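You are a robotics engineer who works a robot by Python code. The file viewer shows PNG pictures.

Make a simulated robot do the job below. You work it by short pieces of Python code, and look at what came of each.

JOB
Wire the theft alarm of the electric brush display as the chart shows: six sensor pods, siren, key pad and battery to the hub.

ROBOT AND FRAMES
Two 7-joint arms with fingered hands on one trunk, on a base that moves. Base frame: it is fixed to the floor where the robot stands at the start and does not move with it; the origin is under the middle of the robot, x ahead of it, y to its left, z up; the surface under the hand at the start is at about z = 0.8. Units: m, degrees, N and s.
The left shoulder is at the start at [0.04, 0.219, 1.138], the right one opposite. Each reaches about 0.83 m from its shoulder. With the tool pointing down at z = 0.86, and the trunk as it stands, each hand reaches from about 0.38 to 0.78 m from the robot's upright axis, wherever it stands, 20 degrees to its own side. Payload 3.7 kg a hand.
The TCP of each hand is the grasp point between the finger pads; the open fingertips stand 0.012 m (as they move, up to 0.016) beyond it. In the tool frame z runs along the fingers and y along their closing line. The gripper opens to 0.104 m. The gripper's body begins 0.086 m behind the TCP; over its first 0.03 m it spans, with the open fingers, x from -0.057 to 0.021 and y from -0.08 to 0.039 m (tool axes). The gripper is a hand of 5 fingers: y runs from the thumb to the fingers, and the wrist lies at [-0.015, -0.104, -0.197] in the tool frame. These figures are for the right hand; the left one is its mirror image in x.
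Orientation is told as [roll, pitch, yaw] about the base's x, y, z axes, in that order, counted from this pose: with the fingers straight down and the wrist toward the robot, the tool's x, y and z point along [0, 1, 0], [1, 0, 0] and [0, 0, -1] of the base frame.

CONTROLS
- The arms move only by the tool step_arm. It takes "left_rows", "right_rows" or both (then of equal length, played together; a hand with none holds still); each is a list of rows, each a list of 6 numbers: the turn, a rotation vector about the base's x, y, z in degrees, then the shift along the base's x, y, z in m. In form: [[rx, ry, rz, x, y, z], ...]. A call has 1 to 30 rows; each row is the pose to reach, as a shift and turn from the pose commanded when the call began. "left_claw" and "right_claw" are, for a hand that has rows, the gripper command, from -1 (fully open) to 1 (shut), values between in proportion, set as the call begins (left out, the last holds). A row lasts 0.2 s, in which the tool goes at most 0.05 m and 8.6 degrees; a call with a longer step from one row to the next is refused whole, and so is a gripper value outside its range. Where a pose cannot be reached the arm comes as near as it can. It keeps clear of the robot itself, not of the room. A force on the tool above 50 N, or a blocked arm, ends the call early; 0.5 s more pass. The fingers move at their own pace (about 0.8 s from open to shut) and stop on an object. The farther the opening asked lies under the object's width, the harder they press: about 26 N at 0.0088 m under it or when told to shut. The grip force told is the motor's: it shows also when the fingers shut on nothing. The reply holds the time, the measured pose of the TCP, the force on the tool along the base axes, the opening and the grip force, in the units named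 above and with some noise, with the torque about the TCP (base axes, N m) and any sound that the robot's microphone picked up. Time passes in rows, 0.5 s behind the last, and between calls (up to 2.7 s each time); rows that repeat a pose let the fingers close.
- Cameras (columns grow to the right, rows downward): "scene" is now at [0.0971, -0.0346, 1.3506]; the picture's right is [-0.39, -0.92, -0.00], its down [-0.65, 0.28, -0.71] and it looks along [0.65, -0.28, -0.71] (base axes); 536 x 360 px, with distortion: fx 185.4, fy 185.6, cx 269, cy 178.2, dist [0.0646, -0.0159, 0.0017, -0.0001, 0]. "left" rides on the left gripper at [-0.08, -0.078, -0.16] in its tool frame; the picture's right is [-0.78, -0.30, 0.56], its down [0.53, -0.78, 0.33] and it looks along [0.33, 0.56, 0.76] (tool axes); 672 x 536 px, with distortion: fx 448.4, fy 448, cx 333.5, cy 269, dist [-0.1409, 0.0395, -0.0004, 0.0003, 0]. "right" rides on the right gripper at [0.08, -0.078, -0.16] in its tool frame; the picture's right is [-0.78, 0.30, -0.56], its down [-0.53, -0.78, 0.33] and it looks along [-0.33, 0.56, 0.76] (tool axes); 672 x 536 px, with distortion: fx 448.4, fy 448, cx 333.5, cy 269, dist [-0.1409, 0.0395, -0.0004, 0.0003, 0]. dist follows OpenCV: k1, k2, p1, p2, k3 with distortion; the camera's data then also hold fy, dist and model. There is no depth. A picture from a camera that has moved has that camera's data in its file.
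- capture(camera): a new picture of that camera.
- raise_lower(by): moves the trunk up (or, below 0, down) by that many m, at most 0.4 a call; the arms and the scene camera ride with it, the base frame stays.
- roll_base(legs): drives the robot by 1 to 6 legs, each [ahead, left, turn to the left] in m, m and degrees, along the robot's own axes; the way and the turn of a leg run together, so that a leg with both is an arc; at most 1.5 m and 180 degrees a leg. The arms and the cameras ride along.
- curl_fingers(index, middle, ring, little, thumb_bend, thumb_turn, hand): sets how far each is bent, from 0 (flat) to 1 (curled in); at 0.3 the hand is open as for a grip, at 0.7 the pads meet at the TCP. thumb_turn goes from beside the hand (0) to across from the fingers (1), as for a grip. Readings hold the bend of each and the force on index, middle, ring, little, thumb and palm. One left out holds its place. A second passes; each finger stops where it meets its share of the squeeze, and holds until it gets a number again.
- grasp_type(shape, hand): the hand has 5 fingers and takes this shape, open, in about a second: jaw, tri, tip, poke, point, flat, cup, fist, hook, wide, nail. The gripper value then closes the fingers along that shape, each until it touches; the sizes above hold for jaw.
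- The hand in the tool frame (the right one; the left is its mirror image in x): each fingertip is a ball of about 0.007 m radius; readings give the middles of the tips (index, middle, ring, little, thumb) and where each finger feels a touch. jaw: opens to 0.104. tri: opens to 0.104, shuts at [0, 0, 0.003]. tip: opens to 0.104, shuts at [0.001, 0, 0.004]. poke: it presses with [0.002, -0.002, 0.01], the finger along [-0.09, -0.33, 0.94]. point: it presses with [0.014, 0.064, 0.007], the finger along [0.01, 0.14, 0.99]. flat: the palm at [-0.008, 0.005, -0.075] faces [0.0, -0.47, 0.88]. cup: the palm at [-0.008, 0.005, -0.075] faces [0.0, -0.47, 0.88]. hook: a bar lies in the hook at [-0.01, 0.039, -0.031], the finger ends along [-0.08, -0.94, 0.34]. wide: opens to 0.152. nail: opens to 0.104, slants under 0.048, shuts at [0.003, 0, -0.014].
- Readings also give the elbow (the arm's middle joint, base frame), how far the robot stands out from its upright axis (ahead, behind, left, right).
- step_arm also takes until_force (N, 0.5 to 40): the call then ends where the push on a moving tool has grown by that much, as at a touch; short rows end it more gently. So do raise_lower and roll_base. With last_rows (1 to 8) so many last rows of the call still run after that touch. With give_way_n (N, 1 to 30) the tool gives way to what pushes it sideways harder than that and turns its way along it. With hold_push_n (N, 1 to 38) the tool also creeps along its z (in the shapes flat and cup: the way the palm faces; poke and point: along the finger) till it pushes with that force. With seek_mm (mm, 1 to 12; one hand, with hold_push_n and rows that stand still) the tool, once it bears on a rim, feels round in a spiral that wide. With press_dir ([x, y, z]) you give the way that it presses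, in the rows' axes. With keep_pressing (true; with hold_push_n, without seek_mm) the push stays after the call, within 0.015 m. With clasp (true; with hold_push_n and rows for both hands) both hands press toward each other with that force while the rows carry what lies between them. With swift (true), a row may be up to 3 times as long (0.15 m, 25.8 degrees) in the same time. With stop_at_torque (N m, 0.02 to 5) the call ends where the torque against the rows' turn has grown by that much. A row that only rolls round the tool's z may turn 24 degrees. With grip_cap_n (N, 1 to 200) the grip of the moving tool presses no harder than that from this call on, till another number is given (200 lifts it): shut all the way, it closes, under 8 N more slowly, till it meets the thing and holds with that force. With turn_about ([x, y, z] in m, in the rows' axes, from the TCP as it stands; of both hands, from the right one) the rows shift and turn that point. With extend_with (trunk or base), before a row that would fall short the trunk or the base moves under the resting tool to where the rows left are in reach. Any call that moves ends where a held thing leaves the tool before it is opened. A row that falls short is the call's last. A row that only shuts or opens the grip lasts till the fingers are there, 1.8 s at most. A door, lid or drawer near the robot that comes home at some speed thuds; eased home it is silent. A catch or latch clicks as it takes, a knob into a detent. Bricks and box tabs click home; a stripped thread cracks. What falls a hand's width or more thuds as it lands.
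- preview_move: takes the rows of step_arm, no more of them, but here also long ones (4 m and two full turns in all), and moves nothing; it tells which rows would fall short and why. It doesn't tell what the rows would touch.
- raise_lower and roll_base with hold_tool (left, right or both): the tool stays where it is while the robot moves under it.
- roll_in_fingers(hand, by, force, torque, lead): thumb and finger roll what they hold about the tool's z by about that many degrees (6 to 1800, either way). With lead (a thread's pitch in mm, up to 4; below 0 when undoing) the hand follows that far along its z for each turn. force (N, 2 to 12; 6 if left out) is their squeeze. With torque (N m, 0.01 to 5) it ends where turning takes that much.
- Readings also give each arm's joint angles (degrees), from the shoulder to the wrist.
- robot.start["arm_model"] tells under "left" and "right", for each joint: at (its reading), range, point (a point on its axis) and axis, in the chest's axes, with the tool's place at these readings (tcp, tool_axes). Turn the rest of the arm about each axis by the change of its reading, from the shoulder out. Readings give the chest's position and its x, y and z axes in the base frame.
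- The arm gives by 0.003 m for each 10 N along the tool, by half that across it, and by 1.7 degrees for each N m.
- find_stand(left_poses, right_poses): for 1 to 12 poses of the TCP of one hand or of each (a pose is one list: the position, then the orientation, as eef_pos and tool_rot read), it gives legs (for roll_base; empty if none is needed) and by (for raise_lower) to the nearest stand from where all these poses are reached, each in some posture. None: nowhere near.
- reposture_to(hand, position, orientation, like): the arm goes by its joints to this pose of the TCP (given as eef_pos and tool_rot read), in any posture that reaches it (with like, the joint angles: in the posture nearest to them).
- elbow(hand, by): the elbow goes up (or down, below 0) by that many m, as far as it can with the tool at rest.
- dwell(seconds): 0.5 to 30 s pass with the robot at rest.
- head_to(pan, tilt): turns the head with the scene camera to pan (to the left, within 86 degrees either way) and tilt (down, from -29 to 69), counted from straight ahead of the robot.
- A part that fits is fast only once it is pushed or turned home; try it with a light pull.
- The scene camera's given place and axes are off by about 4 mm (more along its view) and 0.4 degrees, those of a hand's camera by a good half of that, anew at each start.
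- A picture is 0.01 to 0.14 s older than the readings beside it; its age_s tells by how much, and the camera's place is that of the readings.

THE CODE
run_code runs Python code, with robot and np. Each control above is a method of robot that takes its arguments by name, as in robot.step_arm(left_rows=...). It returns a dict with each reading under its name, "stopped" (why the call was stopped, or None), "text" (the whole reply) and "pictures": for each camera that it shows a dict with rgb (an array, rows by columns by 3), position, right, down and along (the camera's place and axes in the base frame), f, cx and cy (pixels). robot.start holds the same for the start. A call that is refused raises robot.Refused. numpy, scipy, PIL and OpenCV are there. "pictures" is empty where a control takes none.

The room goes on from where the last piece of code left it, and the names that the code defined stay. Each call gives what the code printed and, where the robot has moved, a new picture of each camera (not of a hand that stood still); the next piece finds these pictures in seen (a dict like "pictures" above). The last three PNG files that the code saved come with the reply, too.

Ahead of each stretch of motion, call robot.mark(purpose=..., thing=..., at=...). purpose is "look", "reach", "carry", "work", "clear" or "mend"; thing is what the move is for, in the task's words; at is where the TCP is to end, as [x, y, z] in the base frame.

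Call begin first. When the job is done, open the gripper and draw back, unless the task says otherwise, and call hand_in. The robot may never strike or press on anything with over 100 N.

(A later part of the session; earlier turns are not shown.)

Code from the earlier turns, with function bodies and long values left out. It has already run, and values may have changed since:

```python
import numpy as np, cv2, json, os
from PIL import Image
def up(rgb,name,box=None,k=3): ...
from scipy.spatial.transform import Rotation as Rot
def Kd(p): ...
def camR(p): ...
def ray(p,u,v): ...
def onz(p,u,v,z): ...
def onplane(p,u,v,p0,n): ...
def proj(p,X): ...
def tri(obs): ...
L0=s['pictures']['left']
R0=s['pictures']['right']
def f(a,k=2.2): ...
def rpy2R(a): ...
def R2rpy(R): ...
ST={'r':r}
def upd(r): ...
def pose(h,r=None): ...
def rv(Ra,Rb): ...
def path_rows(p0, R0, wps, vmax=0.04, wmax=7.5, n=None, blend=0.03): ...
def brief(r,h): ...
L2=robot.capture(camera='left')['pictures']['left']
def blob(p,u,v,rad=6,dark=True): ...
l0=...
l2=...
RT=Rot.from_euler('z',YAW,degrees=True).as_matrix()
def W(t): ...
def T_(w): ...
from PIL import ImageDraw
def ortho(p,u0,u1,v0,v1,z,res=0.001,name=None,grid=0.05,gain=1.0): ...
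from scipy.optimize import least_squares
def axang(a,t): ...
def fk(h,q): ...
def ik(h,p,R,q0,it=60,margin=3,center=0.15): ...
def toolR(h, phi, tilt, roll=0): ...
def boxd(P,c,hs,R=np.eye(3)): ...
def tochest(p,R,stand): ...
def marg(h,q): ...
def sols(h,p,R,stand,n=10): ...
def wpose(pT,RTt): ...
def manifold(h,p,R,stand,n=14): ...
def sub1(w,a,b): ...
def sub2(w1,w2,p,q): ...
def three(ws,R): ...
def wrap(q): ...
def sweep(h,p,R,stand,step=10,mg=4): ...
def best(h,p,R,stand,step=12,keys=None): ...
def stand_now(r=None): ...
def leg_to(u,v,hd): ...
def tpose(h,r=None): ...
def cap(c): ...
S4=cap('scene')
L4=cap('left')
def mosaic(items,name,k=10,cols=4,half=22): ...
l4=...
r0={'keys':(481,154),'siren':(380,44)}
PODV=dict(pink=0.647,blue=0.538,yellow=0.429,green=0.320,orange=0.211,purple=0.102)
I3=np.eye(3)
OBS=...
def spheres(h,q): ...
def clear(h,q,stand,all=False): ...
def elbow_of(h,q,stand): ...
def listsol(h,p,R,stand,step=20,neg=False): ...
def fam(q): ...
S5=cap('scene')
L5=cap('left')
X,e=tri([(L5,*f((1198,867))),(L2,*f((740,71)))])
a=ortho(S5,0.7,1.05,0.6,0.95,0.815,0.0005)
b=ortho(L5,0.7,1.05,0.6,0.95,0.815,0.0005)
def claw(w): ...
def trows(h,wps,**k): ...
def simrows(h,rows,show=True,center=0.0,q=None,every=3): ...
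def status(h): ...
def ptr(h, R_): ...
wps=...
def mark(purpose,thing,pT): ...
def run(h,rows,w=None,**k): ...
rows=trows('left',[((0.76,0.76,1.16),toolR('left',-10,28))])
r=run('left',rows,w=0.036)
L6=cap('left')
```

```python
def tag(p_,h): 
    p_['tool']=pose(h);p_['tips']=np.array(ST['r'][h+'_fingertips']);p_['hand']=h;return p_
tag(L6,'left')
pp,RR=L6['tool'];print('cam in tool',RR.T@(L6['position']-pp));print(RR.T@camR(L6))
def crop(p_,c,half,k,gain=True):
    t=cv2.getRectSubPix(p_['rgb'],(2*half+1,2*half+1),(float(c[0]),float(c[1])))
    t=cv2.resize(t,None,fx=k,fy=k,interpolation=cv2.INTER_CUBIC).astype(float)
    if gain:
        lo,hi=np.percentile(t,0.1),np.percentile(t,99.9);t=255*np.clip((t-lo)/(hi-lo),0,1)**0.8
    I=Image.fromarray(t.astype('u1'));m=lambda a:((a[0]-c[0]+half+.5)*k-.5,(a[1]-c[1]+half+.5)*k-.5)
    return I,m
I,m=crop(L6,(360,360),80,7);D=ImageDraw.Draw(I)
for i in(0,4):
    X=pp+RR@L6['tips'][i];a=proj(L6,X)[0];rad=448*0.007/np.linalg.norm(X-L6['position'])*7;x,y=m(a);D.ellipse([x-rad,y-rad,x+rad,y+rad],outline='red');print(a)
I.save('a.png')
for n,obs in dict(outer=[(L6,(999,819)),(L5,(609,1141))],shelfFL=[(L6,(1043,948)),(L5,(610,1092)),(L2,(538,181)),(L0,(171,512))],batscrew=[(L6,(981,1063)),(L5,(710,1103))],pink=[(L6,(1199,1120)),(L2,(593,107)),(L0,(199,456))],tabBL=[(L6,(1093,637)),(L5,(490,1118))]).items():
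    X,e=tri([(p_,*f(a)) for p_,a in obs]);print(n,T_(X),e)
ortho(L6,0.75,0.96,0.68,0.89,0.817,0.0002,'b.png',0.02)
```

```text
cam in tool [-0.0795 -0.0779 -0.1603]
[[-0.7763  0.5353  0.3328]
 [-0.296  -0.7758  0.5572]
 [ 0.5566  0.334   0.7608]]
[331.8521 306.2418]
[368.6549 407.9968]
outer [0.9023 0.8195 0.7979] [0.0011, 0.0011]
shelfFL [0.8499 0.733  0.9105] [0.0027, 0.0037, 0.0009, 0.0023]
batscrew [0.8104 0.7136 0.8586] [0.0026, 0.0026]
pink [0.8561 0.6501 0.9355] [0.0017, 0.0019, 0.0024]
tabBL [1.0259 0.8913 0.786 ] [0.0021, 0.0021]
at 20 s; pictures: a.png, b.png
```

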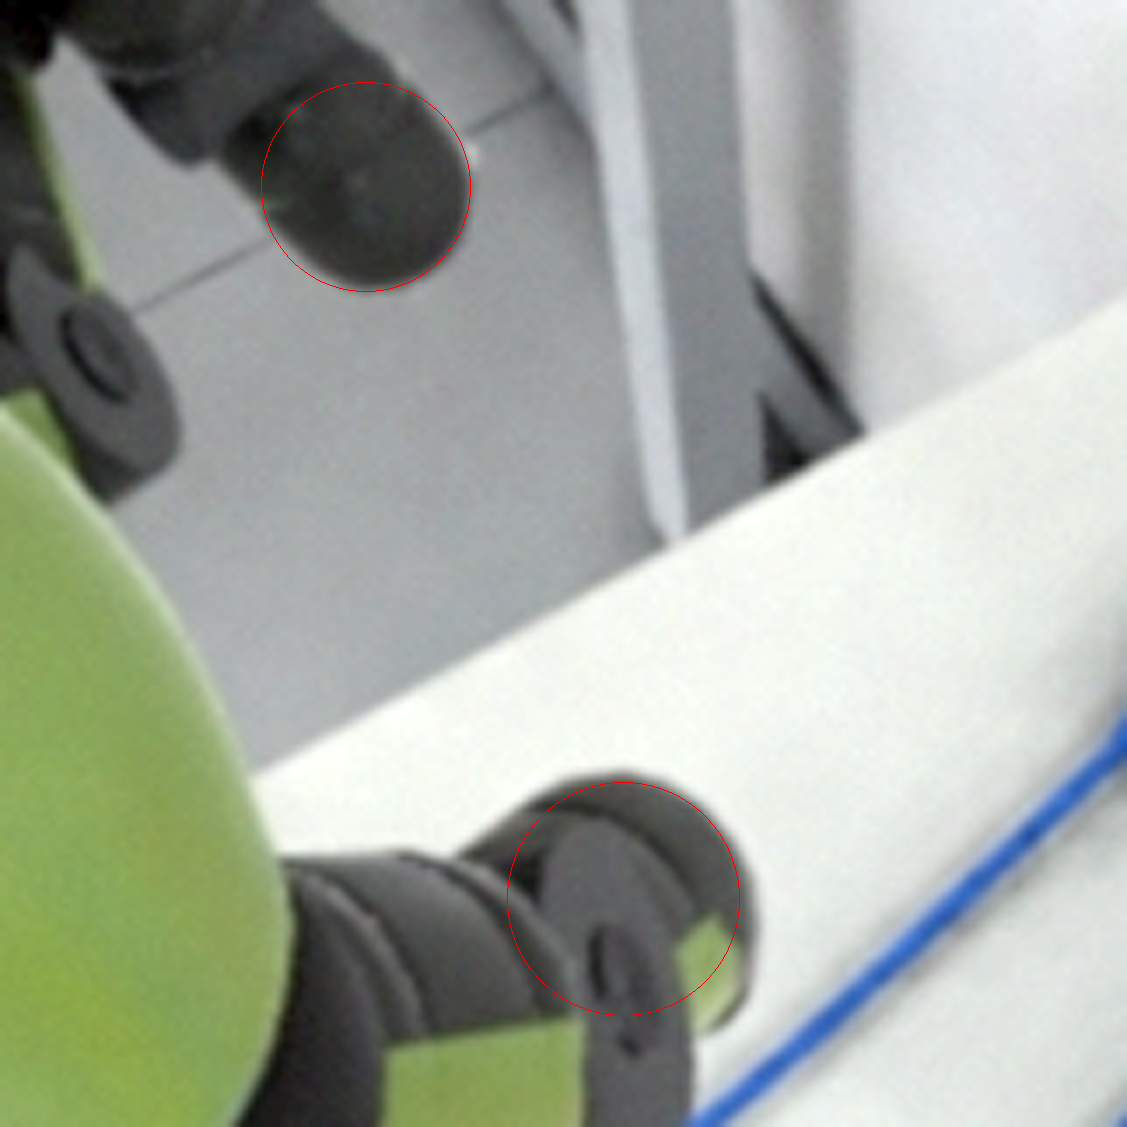

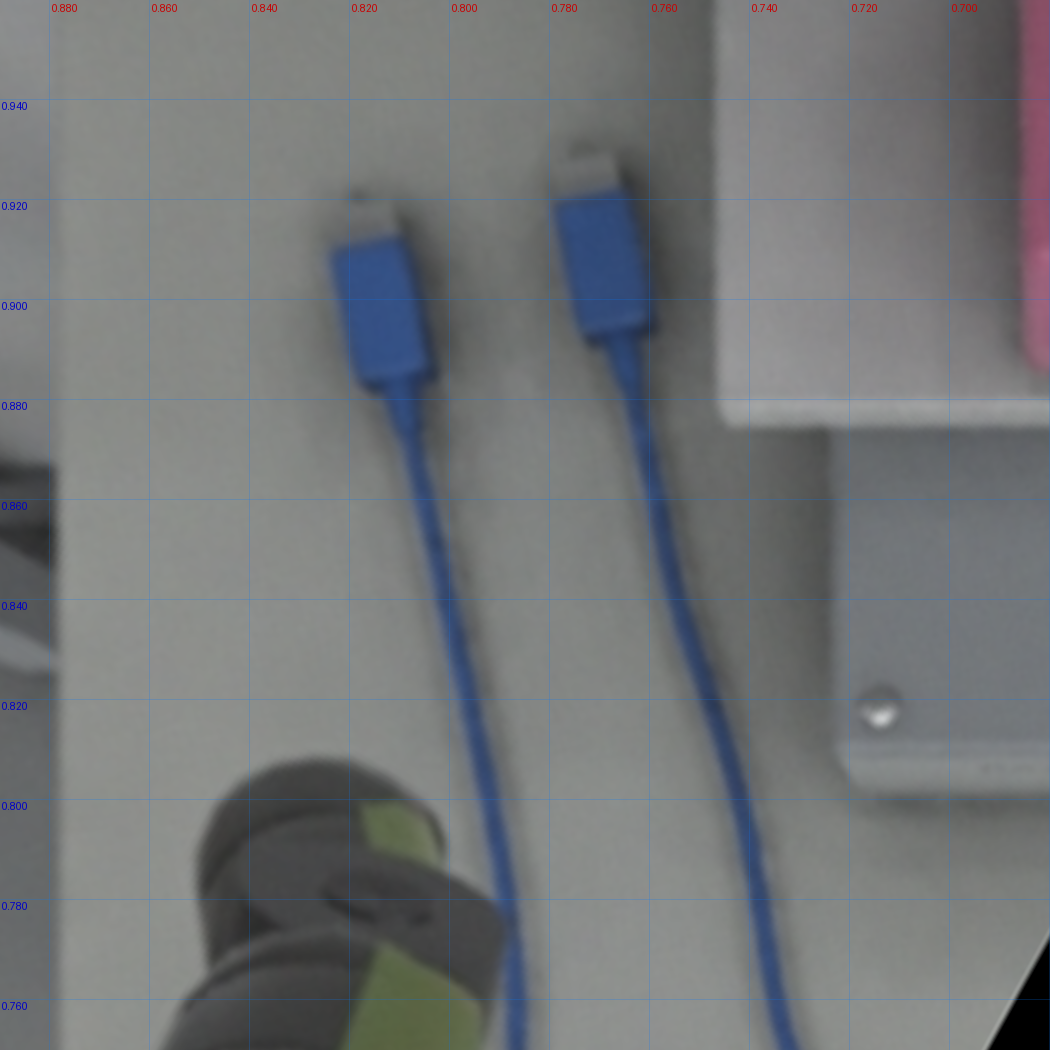

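```python
SOCK={n:np.array([0.853,v,0.937]) for n,v in PODV.items()}
for i,n in enumerate(['h12','h1','h2','h3','h4','h5','h6','hs','hk']):SOCK[n]=np.array([0.798,0.5405-0.0417*i,0.832])
SOCK['hk'][1]=0.2;SOCK['hs'][1]=0.247;SOCK['siren']=np.array([0.798,0.111,0.832]);SOCK['keys']=np.array([0.798,0.008,0.832]);SOCK['bat']=np.array([0.798,0.668,0.832])
l5={'purple':(1020,187),'orange':(952,331),'green':(877,485),'yellow':(797,646),'blue':(716,810),'hk':(1089,412),'hs':(1062,471),'h6':(1033,533),'h5':(1007,589),'h4':(979,647),'h3':(951,705),'h2':(924,762),'h1':(896,820),'h12':(862,889),'keys':(1191,181)}
l6={'pink':(1199,1120)}
def blob2(p,u,v,rad=8):
    g=cv2.GaussianBlur(p['rgb'].astype('f4').max(2),(0,0),0.5)
    t=cv2.getRectSubPix(g,(2*rad+1,2*rad+1),(float(round(u)),float(round(v))));K=6
    t=cv2.resize(t,None,fx=K,fy=K,interpolation=cv2.INTER_CUBIC)
    cx=int((u-round(u)+rad+.5)*K);cy=int((v-round(v)+rad+.5)*K)
    w=t[cy-12:cy+13,cx-12:cx+13];iy,ix=np.unravel_index(w.argmin(),w.shape);sy,sx=cy-12+iy,cx-12+ix
    mn=t[sy,sx];bg=np.percentile(t,60)
    n,lab=cv2.connectedComponents((t<mn+0.45*(bg-mn)).astype('u1'))
    ys,xs=np.nonzero(lab==lab[sy,sx])
    return (xs.mean()+.5)/K-.5-rad+round(u),(ys.mean()+.5)/K-.5-rad+round(v)
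OB=[]
for p_,d in [(L0,l0),(L2,l2),(L4,l4),(L5,l5),(L6,l6)]:
    p_['hand']='left'
    for n,a in d.items():
        b=blob2(p_,*f(a),rad=10 if p_ is L6 else 7);dd=np.array(b)-f(a)
        if np.abs(dd).max()<1.3:OB.append((p_,n,np.array(b)))
        else:print('rej',n,dd)
for n,a in r0.items():
    R0['hand']='right';OB.append((R0,n,np.array(blob2(R0,*f(a),rad=6))))
CAL={'left':np.zeros(6),'right':np.zeros(6),'scene':np.zeros(6)}
def corr(p,c=None,d=None):
    c=CAL[p.get('hand','scene')] if c is None else c
    R_=camR(p);pos=np.array(p['position'])+R_@c[:3];R2=R_@Rot.from_rotvec(c[3:]).as_matrix()
    if d is not None: pos=pos+d[:3];R2=Rot.from_rotvec(d[3:]).as_matrix()@R2
    q=dict(p);q.update(position=pos,right=R2[:,0],down=R2[:,1],along=R2[:,2]);return q
TIPOB=[]
def BA(verbose=True):
    names=sorted({n for _,n,_ in OB});pics=[]
    for p_,_,_ in OB:
        if not any(p_ is a for a in pics):pics.append(p_)
    groups=[[(names.index(n),uv) for q,n,uv in OB if q is p_] for p_ in pics]
    hub=[names.index(n) for n in names if n[0]=='h'];pods=[names.index(n) for n in names if n in PODV];low=[names.index(n) for n in names if n in('siren','keys','bat')]
    def res(x,rep=False):
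        cal={'left':x[:6],'right':x[6:12]};X=x[12:12+3*len(names)].reshape(-1,3);Dp=x[12+3*len(names):-5].reshape(-1,6);uh,zh,up_,zp,sl=x[-5:]
        out=[x[:3]/0.002,x[3:6]/0.004,x[6:9]/0.002,x[9:12]/0.004,(Dp[:,:3]/0.0005).ravel(),(Dp[:,3:]/0.0012).ravel()]
        for p_,g,d in zip(pics,groups,Dp):
            e=proj(corr(p_,cal[p_['hand']],d),X[[i for i,_ in g]]@RT.T)-np.array([uv for _,uv in g]);out.append(e.ravel()/0.3)
            if rep:print('  rms',np.sqrt((e**2).mean()).round(2),len(g),(d[:3]*1000).round(1),np.degrees(d[3:]).round(2))
        out+= [(X[hub,0]-uh-sl*(X[hub,1]-0.35))/0.0002,(X[hub+low,2]-zh)/0.0002,(X[pods,0]-up_-sl*(X[pods,1]-0.35))/0.0003,(X[pods,2]-zp)/0.0002,(X[low,0]-uh-sl*(X[low,1]-0.35))/0.001]
        for p_,tip,uv in TIPOB:
            pp,RR=p_['tool'];out.append((proj(corr(p_,cal[p_['hand']]),pp+RR@tip)[0]-uv)/0.7)
        return np.concatenate(out)
    x0=np.r_[CAL['left'],CAL['right'],np.concatenate([SOCK[n] for n in names]),np.zeros(6*len(pics)),0.798,0.832,0.853,0.937,0]
    so=least_squares(res,x0,x_scale=1e-3,loss='soft_l1',f_scale=2);x=so.x
    sd=np.sqrt(np.diag(np.linalg.inv(so.jac.T@so.jac)))
    CAL['left']=x[:6];CAL['right']=x[6:12]
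    for i,n in enumerate(names):SOCK[n]=x[12+3*i:15+3*i]
    if verbose:
        res(x,True)
        for j,h in enumerate(('left','right')):print(h,(CAL[h][:3]*1000).round(1),np.degrees(CAL[h][3:]).round(2),'sd',(sd[6*j:6*j+3]*1000).round(1),np.degrees(sd[6*j+3:6*j+6]).round(2))
        print('uh,zh,up,zp,slope',x[-5:],sd[-5:]);print({n:round(float(SOCK[n][1]),4) for n in names})
BA()
```

```text
rej h6 [ 0.7114 -2.4771]
  rms 0.09 13 [ 0.2 -0.3  0.1] [-0.02 -0.04 -0.07]
  rms 0.06 7 [0.1 0.2 0.1] [ 0.02 -0.05  0.06]
  rms 0.05 9 [-0.3 -0.1 -0.2] [-0.    0.08 -0.01]
  rms 0.07 15 [ 0.2  0.2 -0. ] [ 0.03 -0.03  0.02]
  rms 0.04 1 [-0.2 -0.1 -0. ] [-0.01  0.02 -0.01]
  rms 0.04 2 [-0. -0. -0.] [-0.01  0.   -0.  ]
left [-1.1  0.2 -0.8] [ 0.1  -0.26 -0.06] sd [1.1 1.1 1.6] [0.09 0.08 0.09]
right [0.4 0.4 0.1] [-0.06  0.06 -0.01] sd [1.8 1.8 1.9] [0.16 0.16 0.18]
uh,zh,up,zp,slope [ 0.8005  0.8338  0.855   0.9409 -0.0039] [0.0009 0.0021 0.0009 0.002  0.002 ]
{'blue': 0.5418, 'green': 0.3224, 'h1': 0.5027, 'h12': 0.5517, 'h2': 0.4607, 'h3': 0.4188, 'h4': 0.3768, 'h5': 0.3351, 'h6': 0.2932, 'hk': 0.1995, 'hs': 0.2454, 'keys': 0.0078, 'orange': 0.2126, 'pink': 0.6518, 'purple': 0.1029, 'siren': 0.1126, 'yellow': 0.4321}
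at 20 s; pictures: none, as the robot has not moved
```

```python
def capc(h):
    p_=tag(cap(h),h);return p_
rows=trows('left',[((0.83,0.815,1.0),toolR('left',-8,28)),((0.890,0.816,0.878),toolR('left',-6,28))]);print(len(rows));simrows('left',rows,every=3)
mark('reach','blue lead',(0.890,0.816,0.878))
r=run('left',rows)
L7=capc('left');ortho(corr(L7),0.82,0.96,0.72,0.88,0.818,0.00015,'b.png',0.02)
```

```text
10
0 [0.763 0.763 1.151] [  95.  116.  -74.  118.   51. -101.  117.] 0.0 elb [0.42 0.84 1.22] {}
3 [0.806 0.796 1.056] [ 92. 115. -92. 108.  44. -83. 124.] 0.0 elb [0.42 0.84 1.22] {}
6 [0.855 0.815 0.949] [  89.  103. -110.   91.   41.  -65.  137.] 0.0 elb [0.48 0.82 1.22] {'chart': 0.049}
9 [0.89  0.816 0.878] [  84.   89. -122.   74.   44.  -52.  148.] 0.0 elb [0.54 0.78 1.22] {'chart': 0.041, 'shelf': 0.039, 'br_pink': 0.048}
 t 22.6 stop: None | left [1.0769, 0.5451, 0.8774] [-28.2, 0.0, 68.7] F [0.3, -0.3, -0.3] M [0.05, -0.02, 0.01] w 0.0369 gf 0.1 ff [0.1, 0.0, 0.0, 0.1, 0.0, 0.0] q [79.0, 89.3, -116.5, 74.4, 44.1, -52.5, 147.9]
   > left joints allow a turn about the tool's z of: [70.0, -70.0]
 T [0.8906 0.8146 0.8774] ptr [-5.7 28.2  0. ] elb [0.537 0.777 1.215] {'chart': 0.041, 'shelf': 0.035, 'pod_pink': 0.046, 'br_pink': 0.044}
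at 23 s; pictures: scene, left, b.png
```

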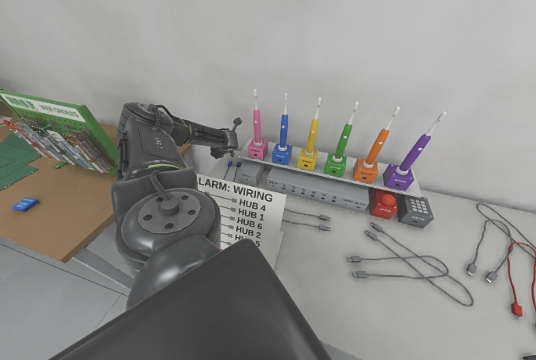

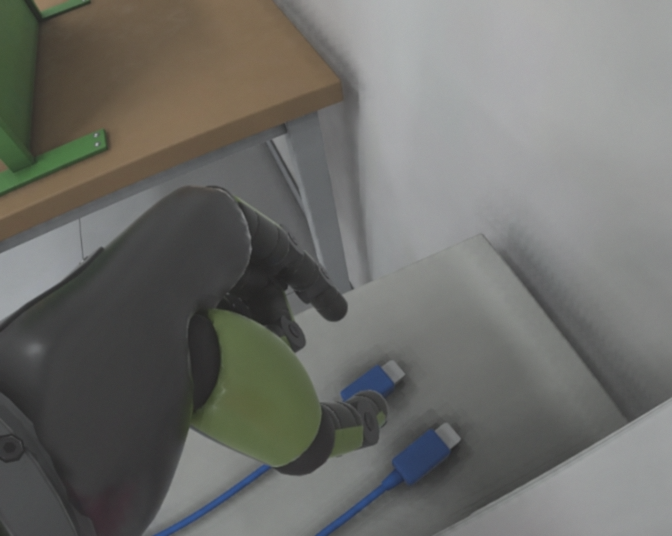

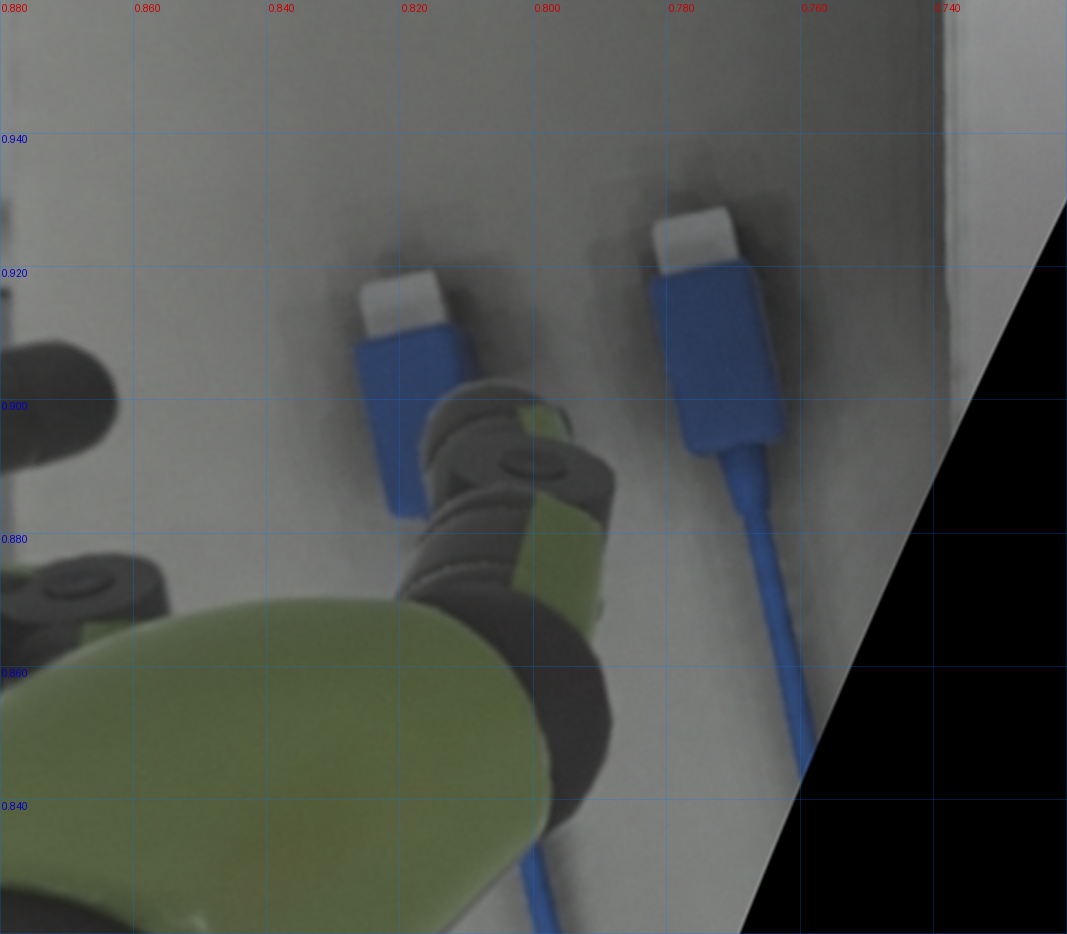

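```python
from scipy.ndimage import map_coordinates
from scipy.optimize import minimize
DIM={'blue':dict(L=0.027,Wd=0.015,H=0.008,l=0.009,w=0.012,h=0.0045)}
def boxes(d):
    return [(np.array([0,0,0.]),np.array([d['L'],d['Wd'],d['H']])/2),(np.array([d['L']/2+d['l']/2,0,0.]),np.array([d['l'],d['w'],d['h']])/2)]
def rayhit(o,P,c,hs):
    dv=P-o;dv=np.where(np.abs(dv)<1e-12,1e-12,dv);t1=(c-hs-o)/dv;t2=(c+hs-o)/dv
    tn=np.minimum(t1,t2).max(1);tf=np.maximum(t1,t2).min(1);return (tn<tf)&(tn<1)&(tf>0)
def plug_edges(d,o,n=8,inner=True):
    # visible edge samples in plug frame, o = camera in plug frame; returns points, directions, kind
    P=[];Dr=[];Kn=[];B=boxes(d)
    for bi,(c,hs) in enumerate(B):
        for ax in range(3):
            a,b=[i for i in range(3) if i!=ax]
            for sa in(-1,1):
                for sb in(-1,1):
                    va=sa*(o[a]-c[a])>hs[a];vb=sb*(o[b]-c[b])>hs[b]
                    if not(va or vb):continue
                    if va and vb and not inner:continue
                    if bi==1 and ax!=0 and sa==-1:continue
                    m=max(2,int(hs[ax]*2/0.0015))
                    for t in np.linspace(-1,1,m+2)[1:-1]:
                        x=c.copy();x[ax]+=t*hs[ax];x[a]+=sa*hs[a];x[b]+=sb*hs[b];e=np.zeros(3);e[ax]=1
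                        P.append(x);Dr.append(e);Kn.append((bi,va and vb))
    P=np.array(P);Dr=np.array(Dr);Kn=np.array(Kn);ok=np.ones(len(P),bool)
    for bi,(c,hs) in enumerate(B):ok&=~((Kn[:,0]!=bi)&rayhit(o,P,c,hs-1e-4))
    return P[ok],Dr[ok],Kn[ok]
def finger_mask(p_,X):
    # true where world points X are hidden by thumb or index (capsule model in the tool frame)
    if 'tool' not in p_: return np.zeros(len(X),bool)
    pp,RR=p_['tool'];o=RR.T@(p_['position']-pp);P=(X-pp)@RR;sg=1 if p_['hand']=='right' else -1
    hid=np.zeros(len(X),bool);tips=p_['tips']
    for tip,base,r0_,r1_ in[(tips[4],np.array([0,-0.045,-0.075]),0.0085,0.019),(tips[0],np.array([0,0.03,-0.05]),0.0075,0.010)]:
        for t in np.linspace(0,1,16):
            c=tip+(base-tip)*t;rad=r0_+(r1_-r0_)*t;dv=P-o;Ln=np.linalg.norm(dv,axis=1);dn=dv/Ln[:,None];al=dn@(c-o)
            hid|=(np.linalg.norm(o+dn*al[:,None]-c,axis=1)<rad)&(al<Ln+0.003)
    return hid
def prep(p_):
    if '_g' not in p_:
        g=cv2.GaussianBlur(p_['rgb'].astype('f4'),(0,0),0.6);p_['_g']=(cv2.Sobel(g,cv2.CV_32F,1,0,ksize=1)/2,cv2.Sobel(g,cv2.CV_32F,0,1,ksize=1)/2)
    return p_['_g']
def edge_score(p_,pc,pos,R_,d,samples=None):
    # pos,R_ world
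    if samples is None:
        P,Dr,Kn=plug_edges(d,R_.T@(pc['position']-pos));X=P@R_.T+pos;ok=~finger_mask(p_,X);samples=(P[ok],Dr[ok],Kn[ok])
    P,Dr,Kn=samples;X=P@R_.T+pos;a=proj(pc,np.r_[X,X+0.001*Dr@R_.T]);n=len(X);t=a[n:]-a[:n];a=a[:n];ln=np.linalg.norm(t,axis=1);t/=ln[:,None]
    gx,gy=prep(p_);v=np.zeros(n)
    for c in range(3):
        v+=(map_coordinates(gx[...,c],[a[:,1],a[:,0]],order=1)*-t[:,1]+map_coordinates(gy[...,c],[a[:,1],a[:,0]],order=1)*t[:,0])**2
    return (np.minimum(np.sqrt(v/3),40)**0.7*ln).sum()/ln.sum(),samples
def draw_plug(p_,pos,R_,d,half=45,k=9,extra=()):
    pc=corr(p_);c=proj(pc,pos+R_[:,0]*0.005)[0];I,m=crop(p_,c,half,k);D=ImageDraw.Draw(I)
    P,Dr,Kn=plug_edges(d,R_.T@(pc['position']-pos));X=P@R_.T+pos;hid=finger_mask(p_,X)
    for a,hh in zip(proj(pc,X),hid):
        x,y=m(a);D.ellipse([x-1.5,y-1.5,x+1.5,y+1.5],fill=(255,255,0) if hh else (255,0,0))
    for X in extra:
        x,y=m(proj(pc,X)[0]);D.line([x-6,y,x+6,y],fill=(0,255,0));D.line([x,y-6,x,y+6],fill=(0,255,0))
    return I
def hcat(ims,name):
    H=max(i.height for i in ims);I=Image.new('RGB',(sum(i.width for i in ims),H));x=0
    for i in ims:I.paste(i,(x,0));x+=i.width
    I.save(name)
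def Rzd(a):return Rot.from_euler('z',a,degrees=True).as_matrix()
keys=['L','Wd','H','l','w','h']
def mk(x):
    d=dict(zip(keys,x[7:13]/1000));return d,[(W((x[0]/1000,x[1]/1000,x[6]/1000-d['H']/2)),RT@Rzd(x[2])),(W((x[3]/1000,x[4]/1000,x[6]/1000-d['H']/2)),RT@Rzd(x[5]))]
pcs=[(p_,corr(p_)) for p_ in(L6,L7)]
def cost(x):
    d,pl=mk(x);return -sum(edge_score(p_,pc,pos,R_,d)[0] for p_,pc in pcs for pos,R_ in pl)
bestx=None
for z in(816,819,822):
    dz=z-818
    x0=np.array([896.5-.13*dz,816.5-.37*dz,11.5,906.5-.13*dz,773.5-.15*dz,11.5,z,27,15,8,9,11.5,4.5])
    so=minimize(cost,x0,method='Powell',options=dict(xtol=0.02,ftol=1e-4,maxfev=1500),bounds=[(a-2,a+2) for a in x0]);print(so.fun,so.x.round(1))
    if bestx is None or so.fun<bestx.fun:bestx=so
d,pl=mk(bestx.x)
hcat([draw_plug(L6,*pl[1],d,25,12),draw_plug(L7,*pl[1],d,48,7),draw_plug(L7,*pl[0],d,48,7)],'a.png')
```

```text
-16.440819724827406 [897.3 817.7  11.2 906.9 772.7  11.7 816.   27.2  15.    6.    8.6  12.    2.5]
-16.35576242228921 [897.  817.4  11.2 906.7 772.4  12.5 817.   27.3  15.    6.    8.6  11.9   2.5]
-16.148673474004823 [896.6 816.4  10.7 906.2 772.2  11.5 820.   27.   14.6   6.4   8.7  11.7   2.5]
at 23 s; pictures: a.png
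```

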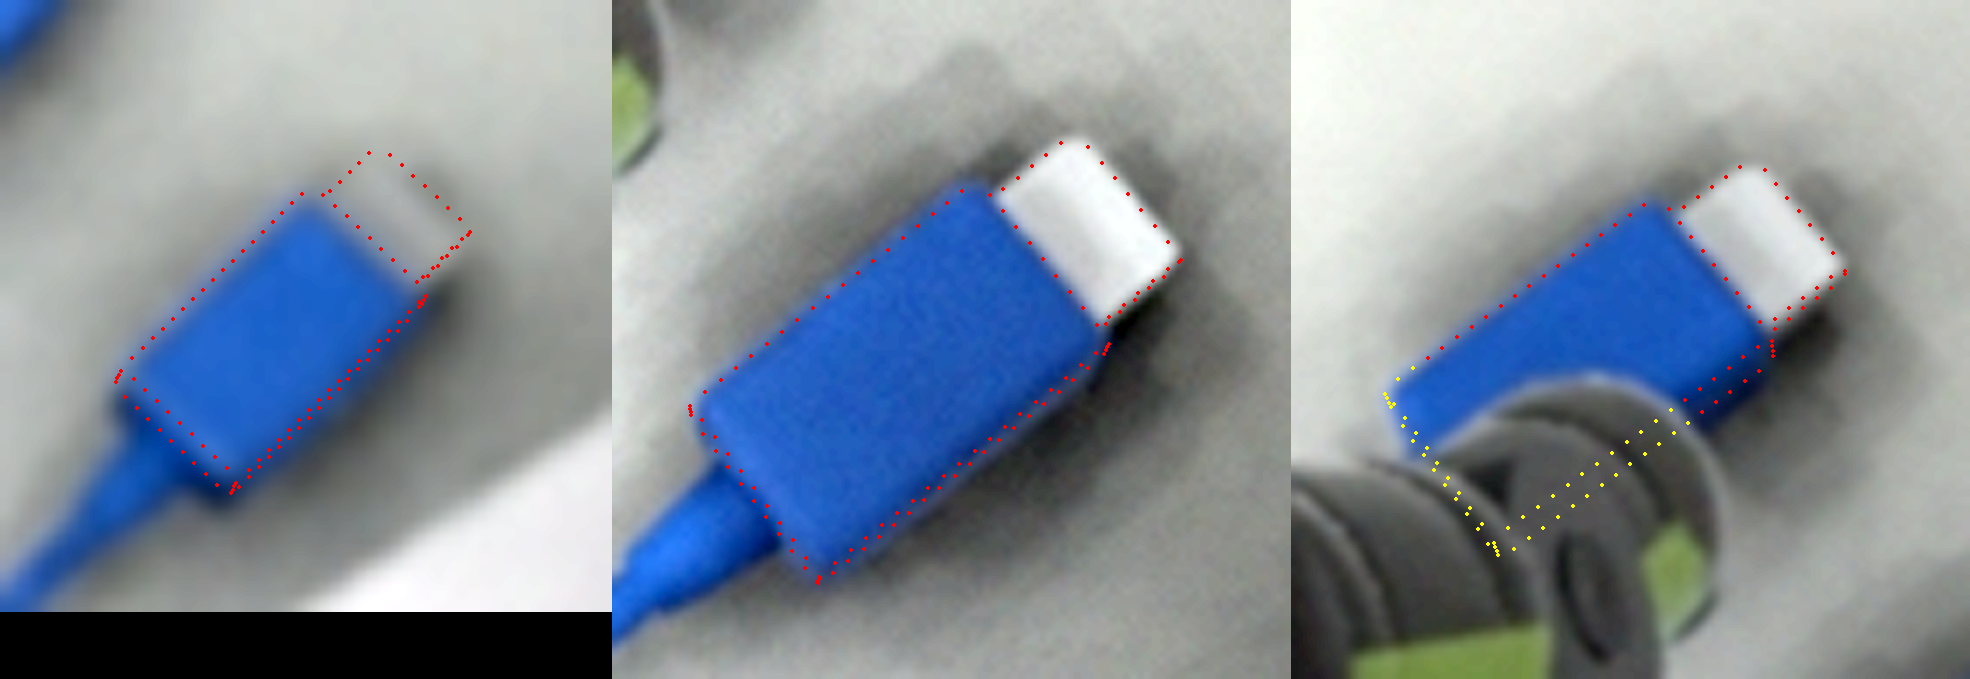

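```python
TIPZ=np.array([0,0,0.0035])
Rg=toolR('left',-5,28);tgt=np.array([0.8955,0.8172,0.812])-Rg@TIPZ
rows=trows('left',[(tgt+[0,0,0.025],Rg),(tgt+[0,0,-0.003],Rg)],vmax=0.006,blend=0.006);print(len(rows));simrows('left',rows,every=30)
mark('reach','blue lead',tgt)
r=run('left',rows,until_force=2.0);print(r['text'])
L8=capc('left');up(L8['rgb'],'a.png',(260,250,480,470),5)
```

```text
13
0 [0.891 0.815 0.876] [  79.   89. -117.   74.   44.  -52.  149.] 0.0 elb [0.54 0.78 1.21] {'chart': 0.04, 'shelf': 0.037, 'pod_pink': 0.048, 'br_pink': 0.047}
12 [0.894 0.817 0.812] [  69.   79. -123.   63.   47.  -43.  159.] 0.0 elb [0.58 0.74 1.19] {'chart': 0.026, 'table': 0.027, 'shelf': 0.01, 'row': 0.022, 'pod_pink': 0.03, 'br_pink': 0.049}
 t 26.4 stop: None | left [1.0806, 0.5474, 0.8124] [-27.6, -0.2, 69.4] F [0.2, -1.0, -0.2] M [0.0, 0.0, -0.01] w 0.0373 gf 0.1 ff [0.0, 0.1, 0.0, 0.0, 0.1, 0.0] q [67.1, 78.7, -120.0, 62.4, 47.2, -42.7, 157.9]
   > left joints allow a turn about the tool's z of: [40.0, -60.0]
 T [0.8936 0.8178 0.8124] ptr [-5.  27.6  0.2] elb [0.575 0.74  1.189] {'chart': 0.028, 'table': 0.028, 'shelf': 0.007, 'row': 0.02, 'pod_pink': 0.027, 'br_pink': 0.047}
time_s: 26.4
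left_eef_pos: [1.0806, 0.5474, 0.8124]
left_tool_rot: [-27.6, -0.2, 69.4]
left_force: [0.2, -1.0, -0.2]
left_moment: [0.0, 0.0, -0.01]
left_gripper_width: 0.0373
left_grip_force: 0.1
left_shape: tip
left_bend: [0.56, 0.93, 0.95, 0.96, 0.55, 1.0]
left_finger forces: [0.0, 0.1, 0.0, 0.0, 0.1, 0.0]
left_fingertips: [[0.0, 0.0253, 0.0041], [0.009, -0.003, -0.0473], [0.0243, -0.0068, -0.0548], [0.0356, -0.0073, -0.0621], [-0.0006, -0.026, 0.003]]
left_joint angles: [67.1, 78.7, -120.0, 62.4, 47.2, -42.7, 157.9]
left_elbow: [0.7527, 0.5582, 1.1887]
right_eef_pos: [0.1635, -0.1384, 1.2691]
right_tool_rot: [0.0, 0.0, -52.0]
right_force: [0.6, 0.5, 0.1]
right_moment: [0.0, 0.0, -0.02]
right_gripper_width: 0.1034
right_grip_force: 0.0
right_shape: jaw
right_bend: [0.3, 0.3, 0.3, 0.3, 0.3, 0.97]
right_finger forces: [0.0, 0.0, 0.0, 0.1, 0.0, 0.1]
right_fingertips: [[0.0062, 0.0578, 0.0029], [-0.011, 0.0589, 0.004], [-0.0274, 0.0587, -0.0005], [-0.0423, 0.0572, -0.0191], [0.0, -0.0588, 0.0018]]
right_joint angles: [45.6, 102.9, 4.0, 123.8, 107.7, -93.3, 33.8]
right_elbow: [-0.1458, -0.0061, 1.2949]
left joints allow a turn about the tool's z of: [40.0, -60.0]
trunk travel left (down, up): [-0.466, 0.005]
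robot x, y, heading: [0.2708, 0.3167, -52.4]
stands out: [0.372, 0.292, 0.82, 0.601]
chest position: [0.2694, 0.3197, 1.2298]
chest axes: [[0.6146, -0.7888, -0.0004], [0.7888, 0.6146, -0.0008], [0.0009, 0.0002, 1.0]]
head pan, tilt: [54.9, 45.1]
at 26 s; pictures: scene, left, a.png
```

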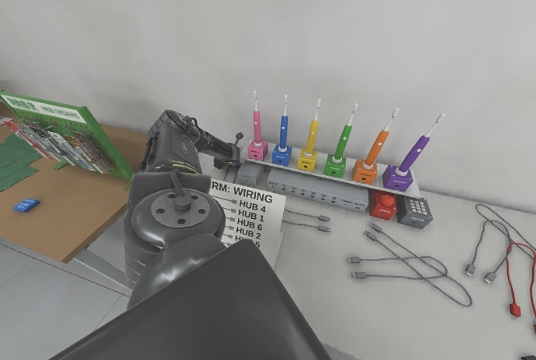

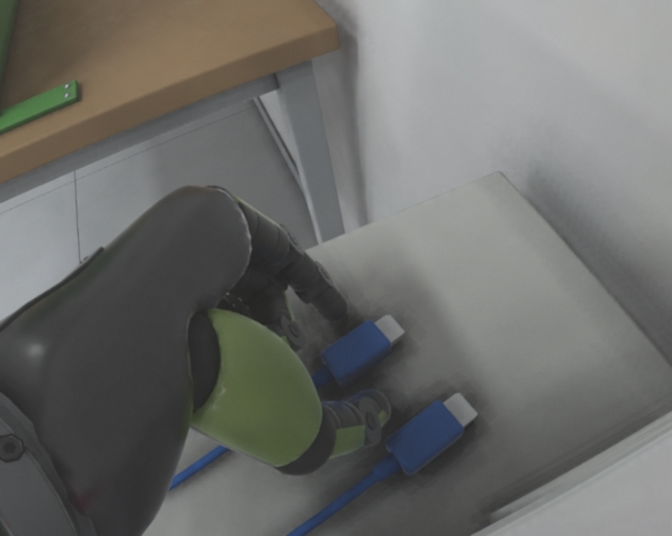

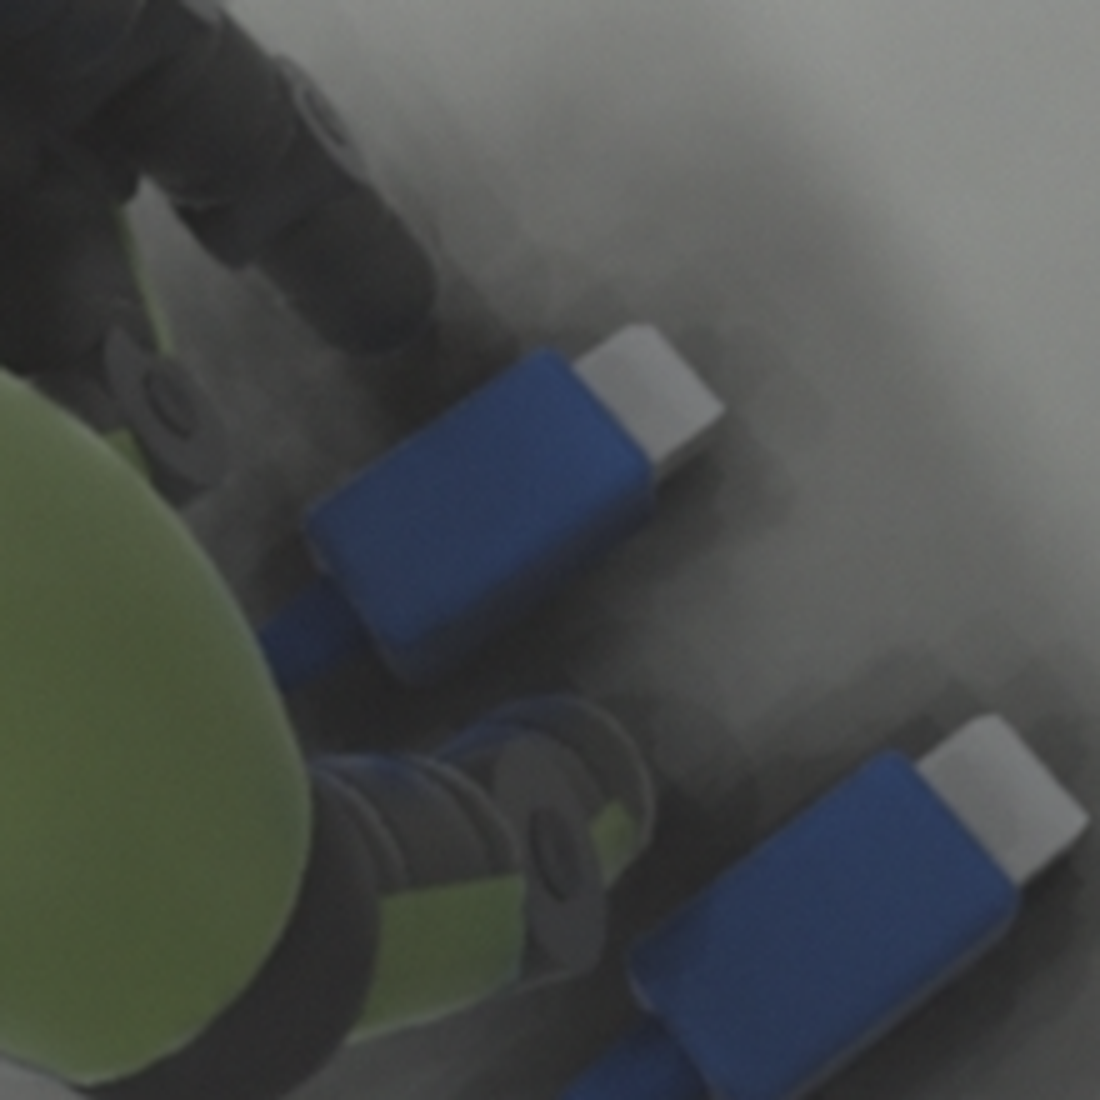

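```python
def rel(d,n,rot=(0,0,0)):
    d=W(d);rot=W(rot);return [[*map(float,rot*i/n),*map(float,d*i/n)] for i in range(1,n+1)]
r=run('left',rel((0,0,-0.008),8),until_force=2.0)
L9=capc('left');up(L9['rgb'],'a.png',(260,250,480,470),5)
```

```text
t 27.5 stop: stopped in row 3 (left hand): the force on the tool changed by as much as was asked; the commanded pose now lies on the row's line, as far along as the tool got | left [1.0792, 0.5489, 0.812] [-27.6, -0.1, 69.4] F [-0.8, 0.3, 1.1] M [-0.04, 0.0, 0.02] w 0.0376 gf 0.0 ff [0.0, 0.0, 0.0, 0.0, 1.1, 0.0] q [67.0, 78.8, -120.0, 62.5, 47.1, -42.5, 158.0]
   > left_touch: [-, -, -, -, [0.005, -0.0282, 0.011]]
   > left joints allow a turn about the tool's z of: [40.0, -60.0]
   > stopped in row 3 (left hand): the force on the tool changed by as much as was asked; the commanded pose now lies on the row's line, as far along as the tool got
 T [0.8918 0.8189 0.812 ] ptr [-5.  27.6  0.1] elb [0.572 0.74  1.19 ] {'chart': 0.027, 'table': 0.027, 'shelf': 0.008, 'row': 0.02, 'pod_pink': 0.029, 'br_pink': 0.047}
at 27 s; pictures: scene, a.png
```

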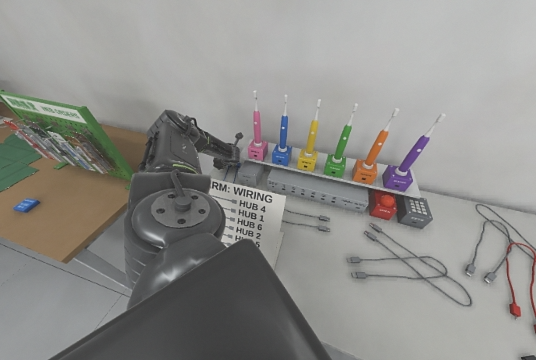

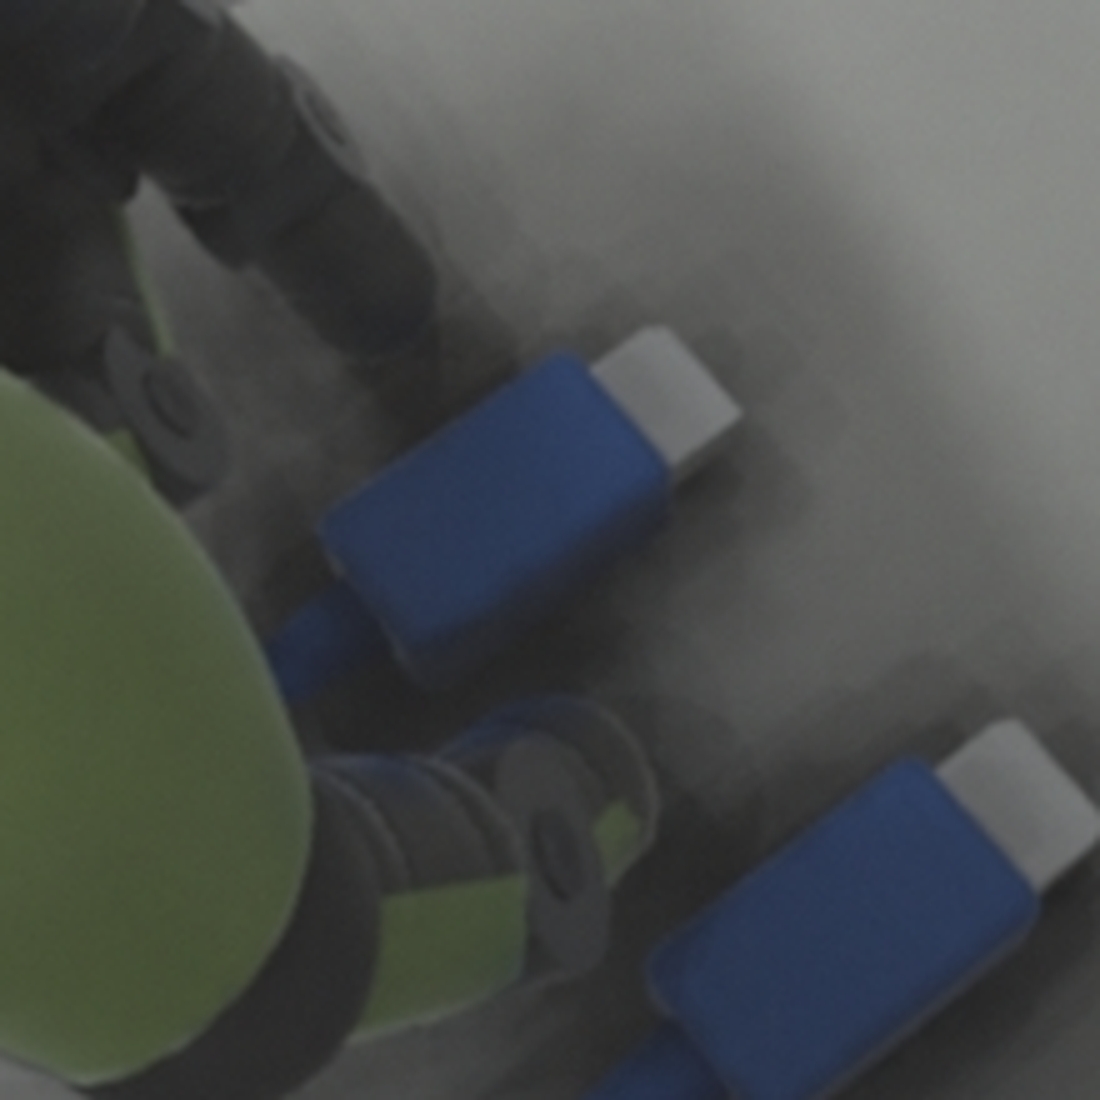

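```python
ZT=0.800
OBS['table']=(np.array([0.685,0.14,0.782]),np.array([0.325,0.74,0.018]),I3)
rw=rel((0.002,0.0003,0.0004),1)*4
r=run('left',rw,w=0.0,grip_cap_n=200);print(r['left_fingertips'])
L10=capc('left');up(L10['rgb'],'a.png',(260,250,480,470),5)
```

```text
t 28.9 stop: None | left [1.0813, 0.5467, 0.8131] [-27.6, -0.1, 69.4] F [0.3, -0.8, 0.9] M [-0.04, 0.01, -0.02] w 0.0129 gf 11.9 ff [16.5, 0.0, 0.0, 0.0, 17.1, 0.0] q [66.9, 78.5, -119.9, 61.7, 47.7, -42.3, 157.4]
   > left_mean force: [-0.3, -0.55, 1.12]
   > left_touch: [[-0.0019, 0.0086, 0.0039], -, -, -, [0.0012, -0.0083, 0.0032]]
   > right_mean force: [-0.29, -0.05, -0.03]
   > left joints allow a turn about the tool's z of: [40.0, -50.0]
 T [0.8944 0.8173 0.8131] ptr [-5.  27.6  0.1] elb [0.574 0.738 1.193] {'chart': 0.028, 'table': 0.036, 'shelf': 0.008, 'row': 0.022, 'pod_pink': 0.027, 'br_pink': 0.048}
[[-0.0009, 0.0129, 0.0037], [0.0092, -0.0026, -0.049], [0.0248, -0.0069, -0.0568], [0.036, -0.0085, -0.0633], [-0.0003, -0.0116, 0.0033]]
at 29 s; pictures: scene, left, a.png
```

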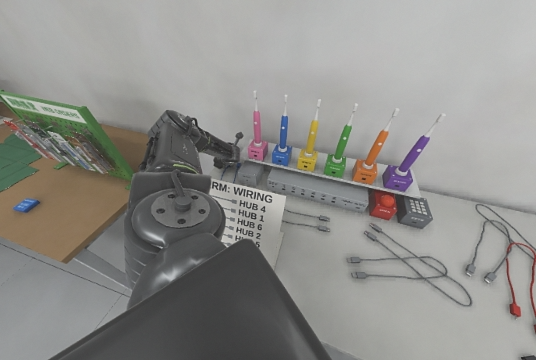

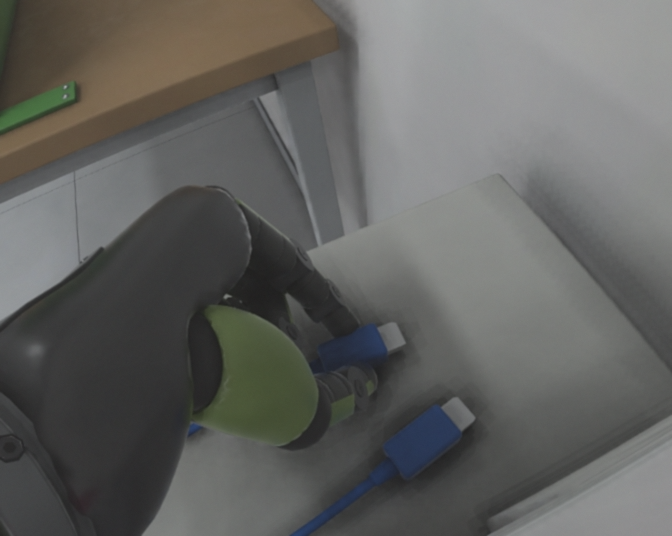

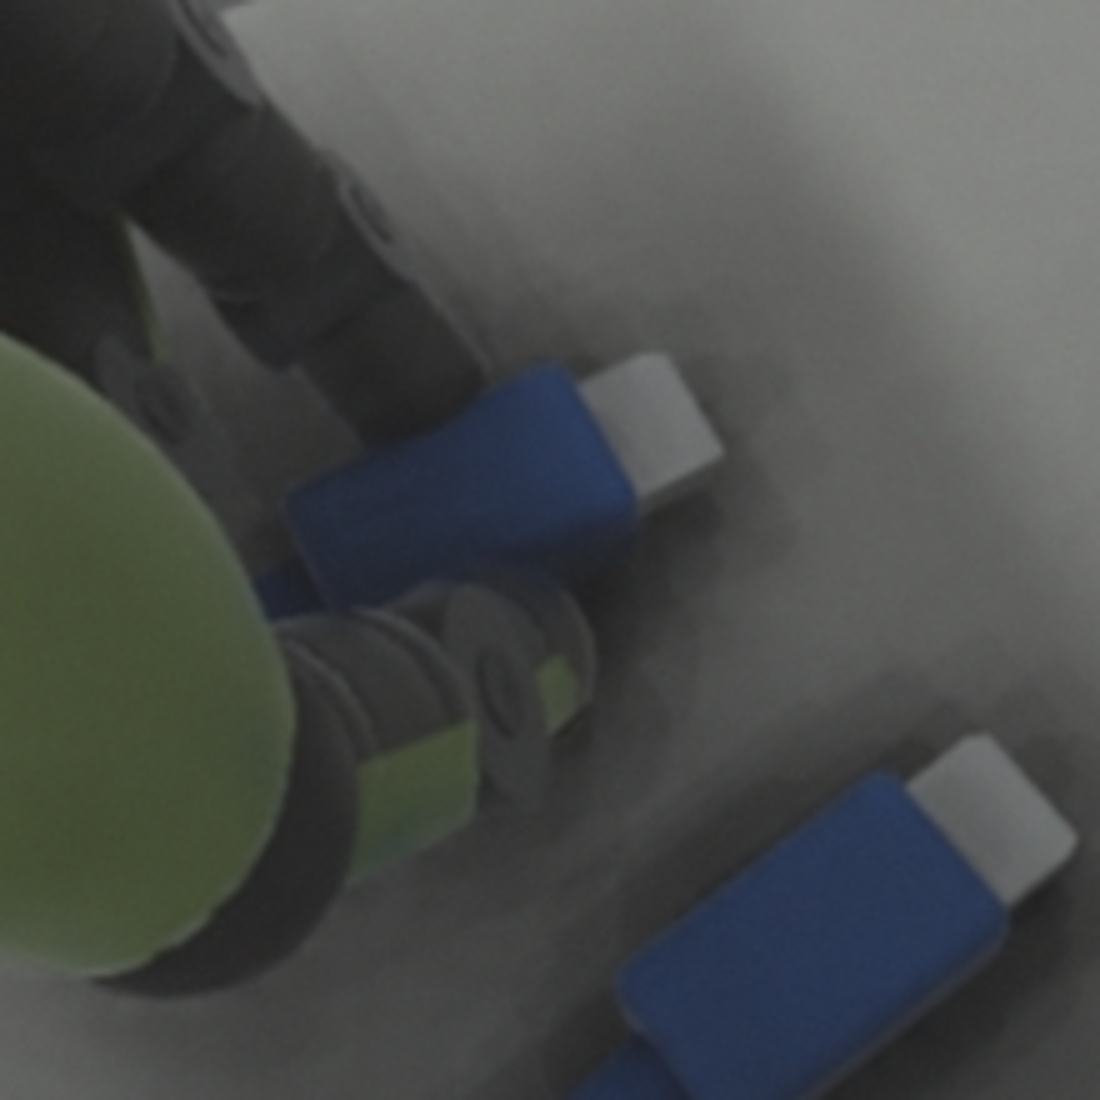

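```python
wps=[((0.888,0.820,0.875),toolR('left',-5,28)),((0.77,0.80,0.93),toolR('left',-10,28)),((0.73,0.65,0.96),toolR('left',-30,24)),((0.72,0.45,0.96),toolR('left',-55,20))]
rows=trows('left',wps,vmax=0.028,blend=0.024);print(len(rows));print(simrows('left',rows,every=2))
print(robot.preview_move(left_rows=rows)['text'])
```

```text
22
0 [0.894 0.818 0.82 ] [  68.   80. -120.   64.   47.  -44.  157.] 0.0 elb [0.57 0.74 1.19] {'chart': 0.029, 'table': 0.043, 'shelf': 0.011, 'row': 0.027, 'pod_pink': 0.03, 'br_pink': 0.049}
2 [0.886 0.819 0.866] [  75.   88. -116.   73.   44.  -51.  151.] 0.0 elb [0.55 0.77 1.21] {'chart': 0.039, 'shelf': 0.036, 'pod_pink': 0.049}
4 [0.843 0.812 0.896] [  78.   99. -113.   89.   38.  -58.  150.] 0.0 elb [0.5  0.81 1.23] {'chart': 0.027}
6 [0.794 0.804 0.919] [  78.  109. -110.  104.   34.  -62.  150.] 0.0 elb [0.45 0.83 1.24] {'chart': 0.015}
8 [0.762 0.769 0.936] [  77.  114. -108.  115.   31.  -66.  148.] 0.0 elb [0.43 0.84 1.25] {'chart': 0.009}
10 [0.748 0.718 0.946] [  77.  114. -106.  123.   31.  -70.  146.] 0.0 elb [0.43 0.84 1.25] {'chart': 0.01}
12 [0.734 0.666 0.957] [  77.  111. -104.  130.   31.  -74.  144.] 0.0 elb [0.44 0.83 1.25] {'chart': 0.009}
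14 [0.728 0.613 0.96 ] [  77.  106. -102.  134.   31.  -79.  143.] 0.0 elb [0.47 0.82 1.24] {'chart': 0.006}
16 [0.725 0.558 0.96 ] [  77.   98. -101.  135.   31.  -83.  142.] 0.0 elb [0.51 0.8  1.23] {'chart': 0.006}
18 [0.723 0.504 0.96 ] [  78.   90. -101.  135.   32.  -86.  141.] 0.0 elb [0.54 0.78 1.22] {'chart': 0.006}
20 [0.72  0.457 0.96 ] [  79.   82. -100.  134.   34.  -88.  139.] 0.0 elb [0.57 0.75 1.21] {'chart': 0.007}
21 [0.72 0.45 0.96] [  79.   81. -100.  134.   34.  -88.  139.] 0.0 elb [0.58 0.74 1.21] {'chart': 0.008}
(array([ 79.056 ,  80.7078, -99.7222, 133.7442,  33.9889, -88.0554, 139.206 ]), (0.006, 'chart'))
every row is in reach
left fingertips at the last pose, as now bent (base frame): [[0.829, 0.241, 0.957], [0.804, 0.264, 1.003], [0.794, 0.279, 1.005], [0.789, 0.291, 1.008], [0.804, 0.237, 0.957]]
at 29 s; pictures: scene
```

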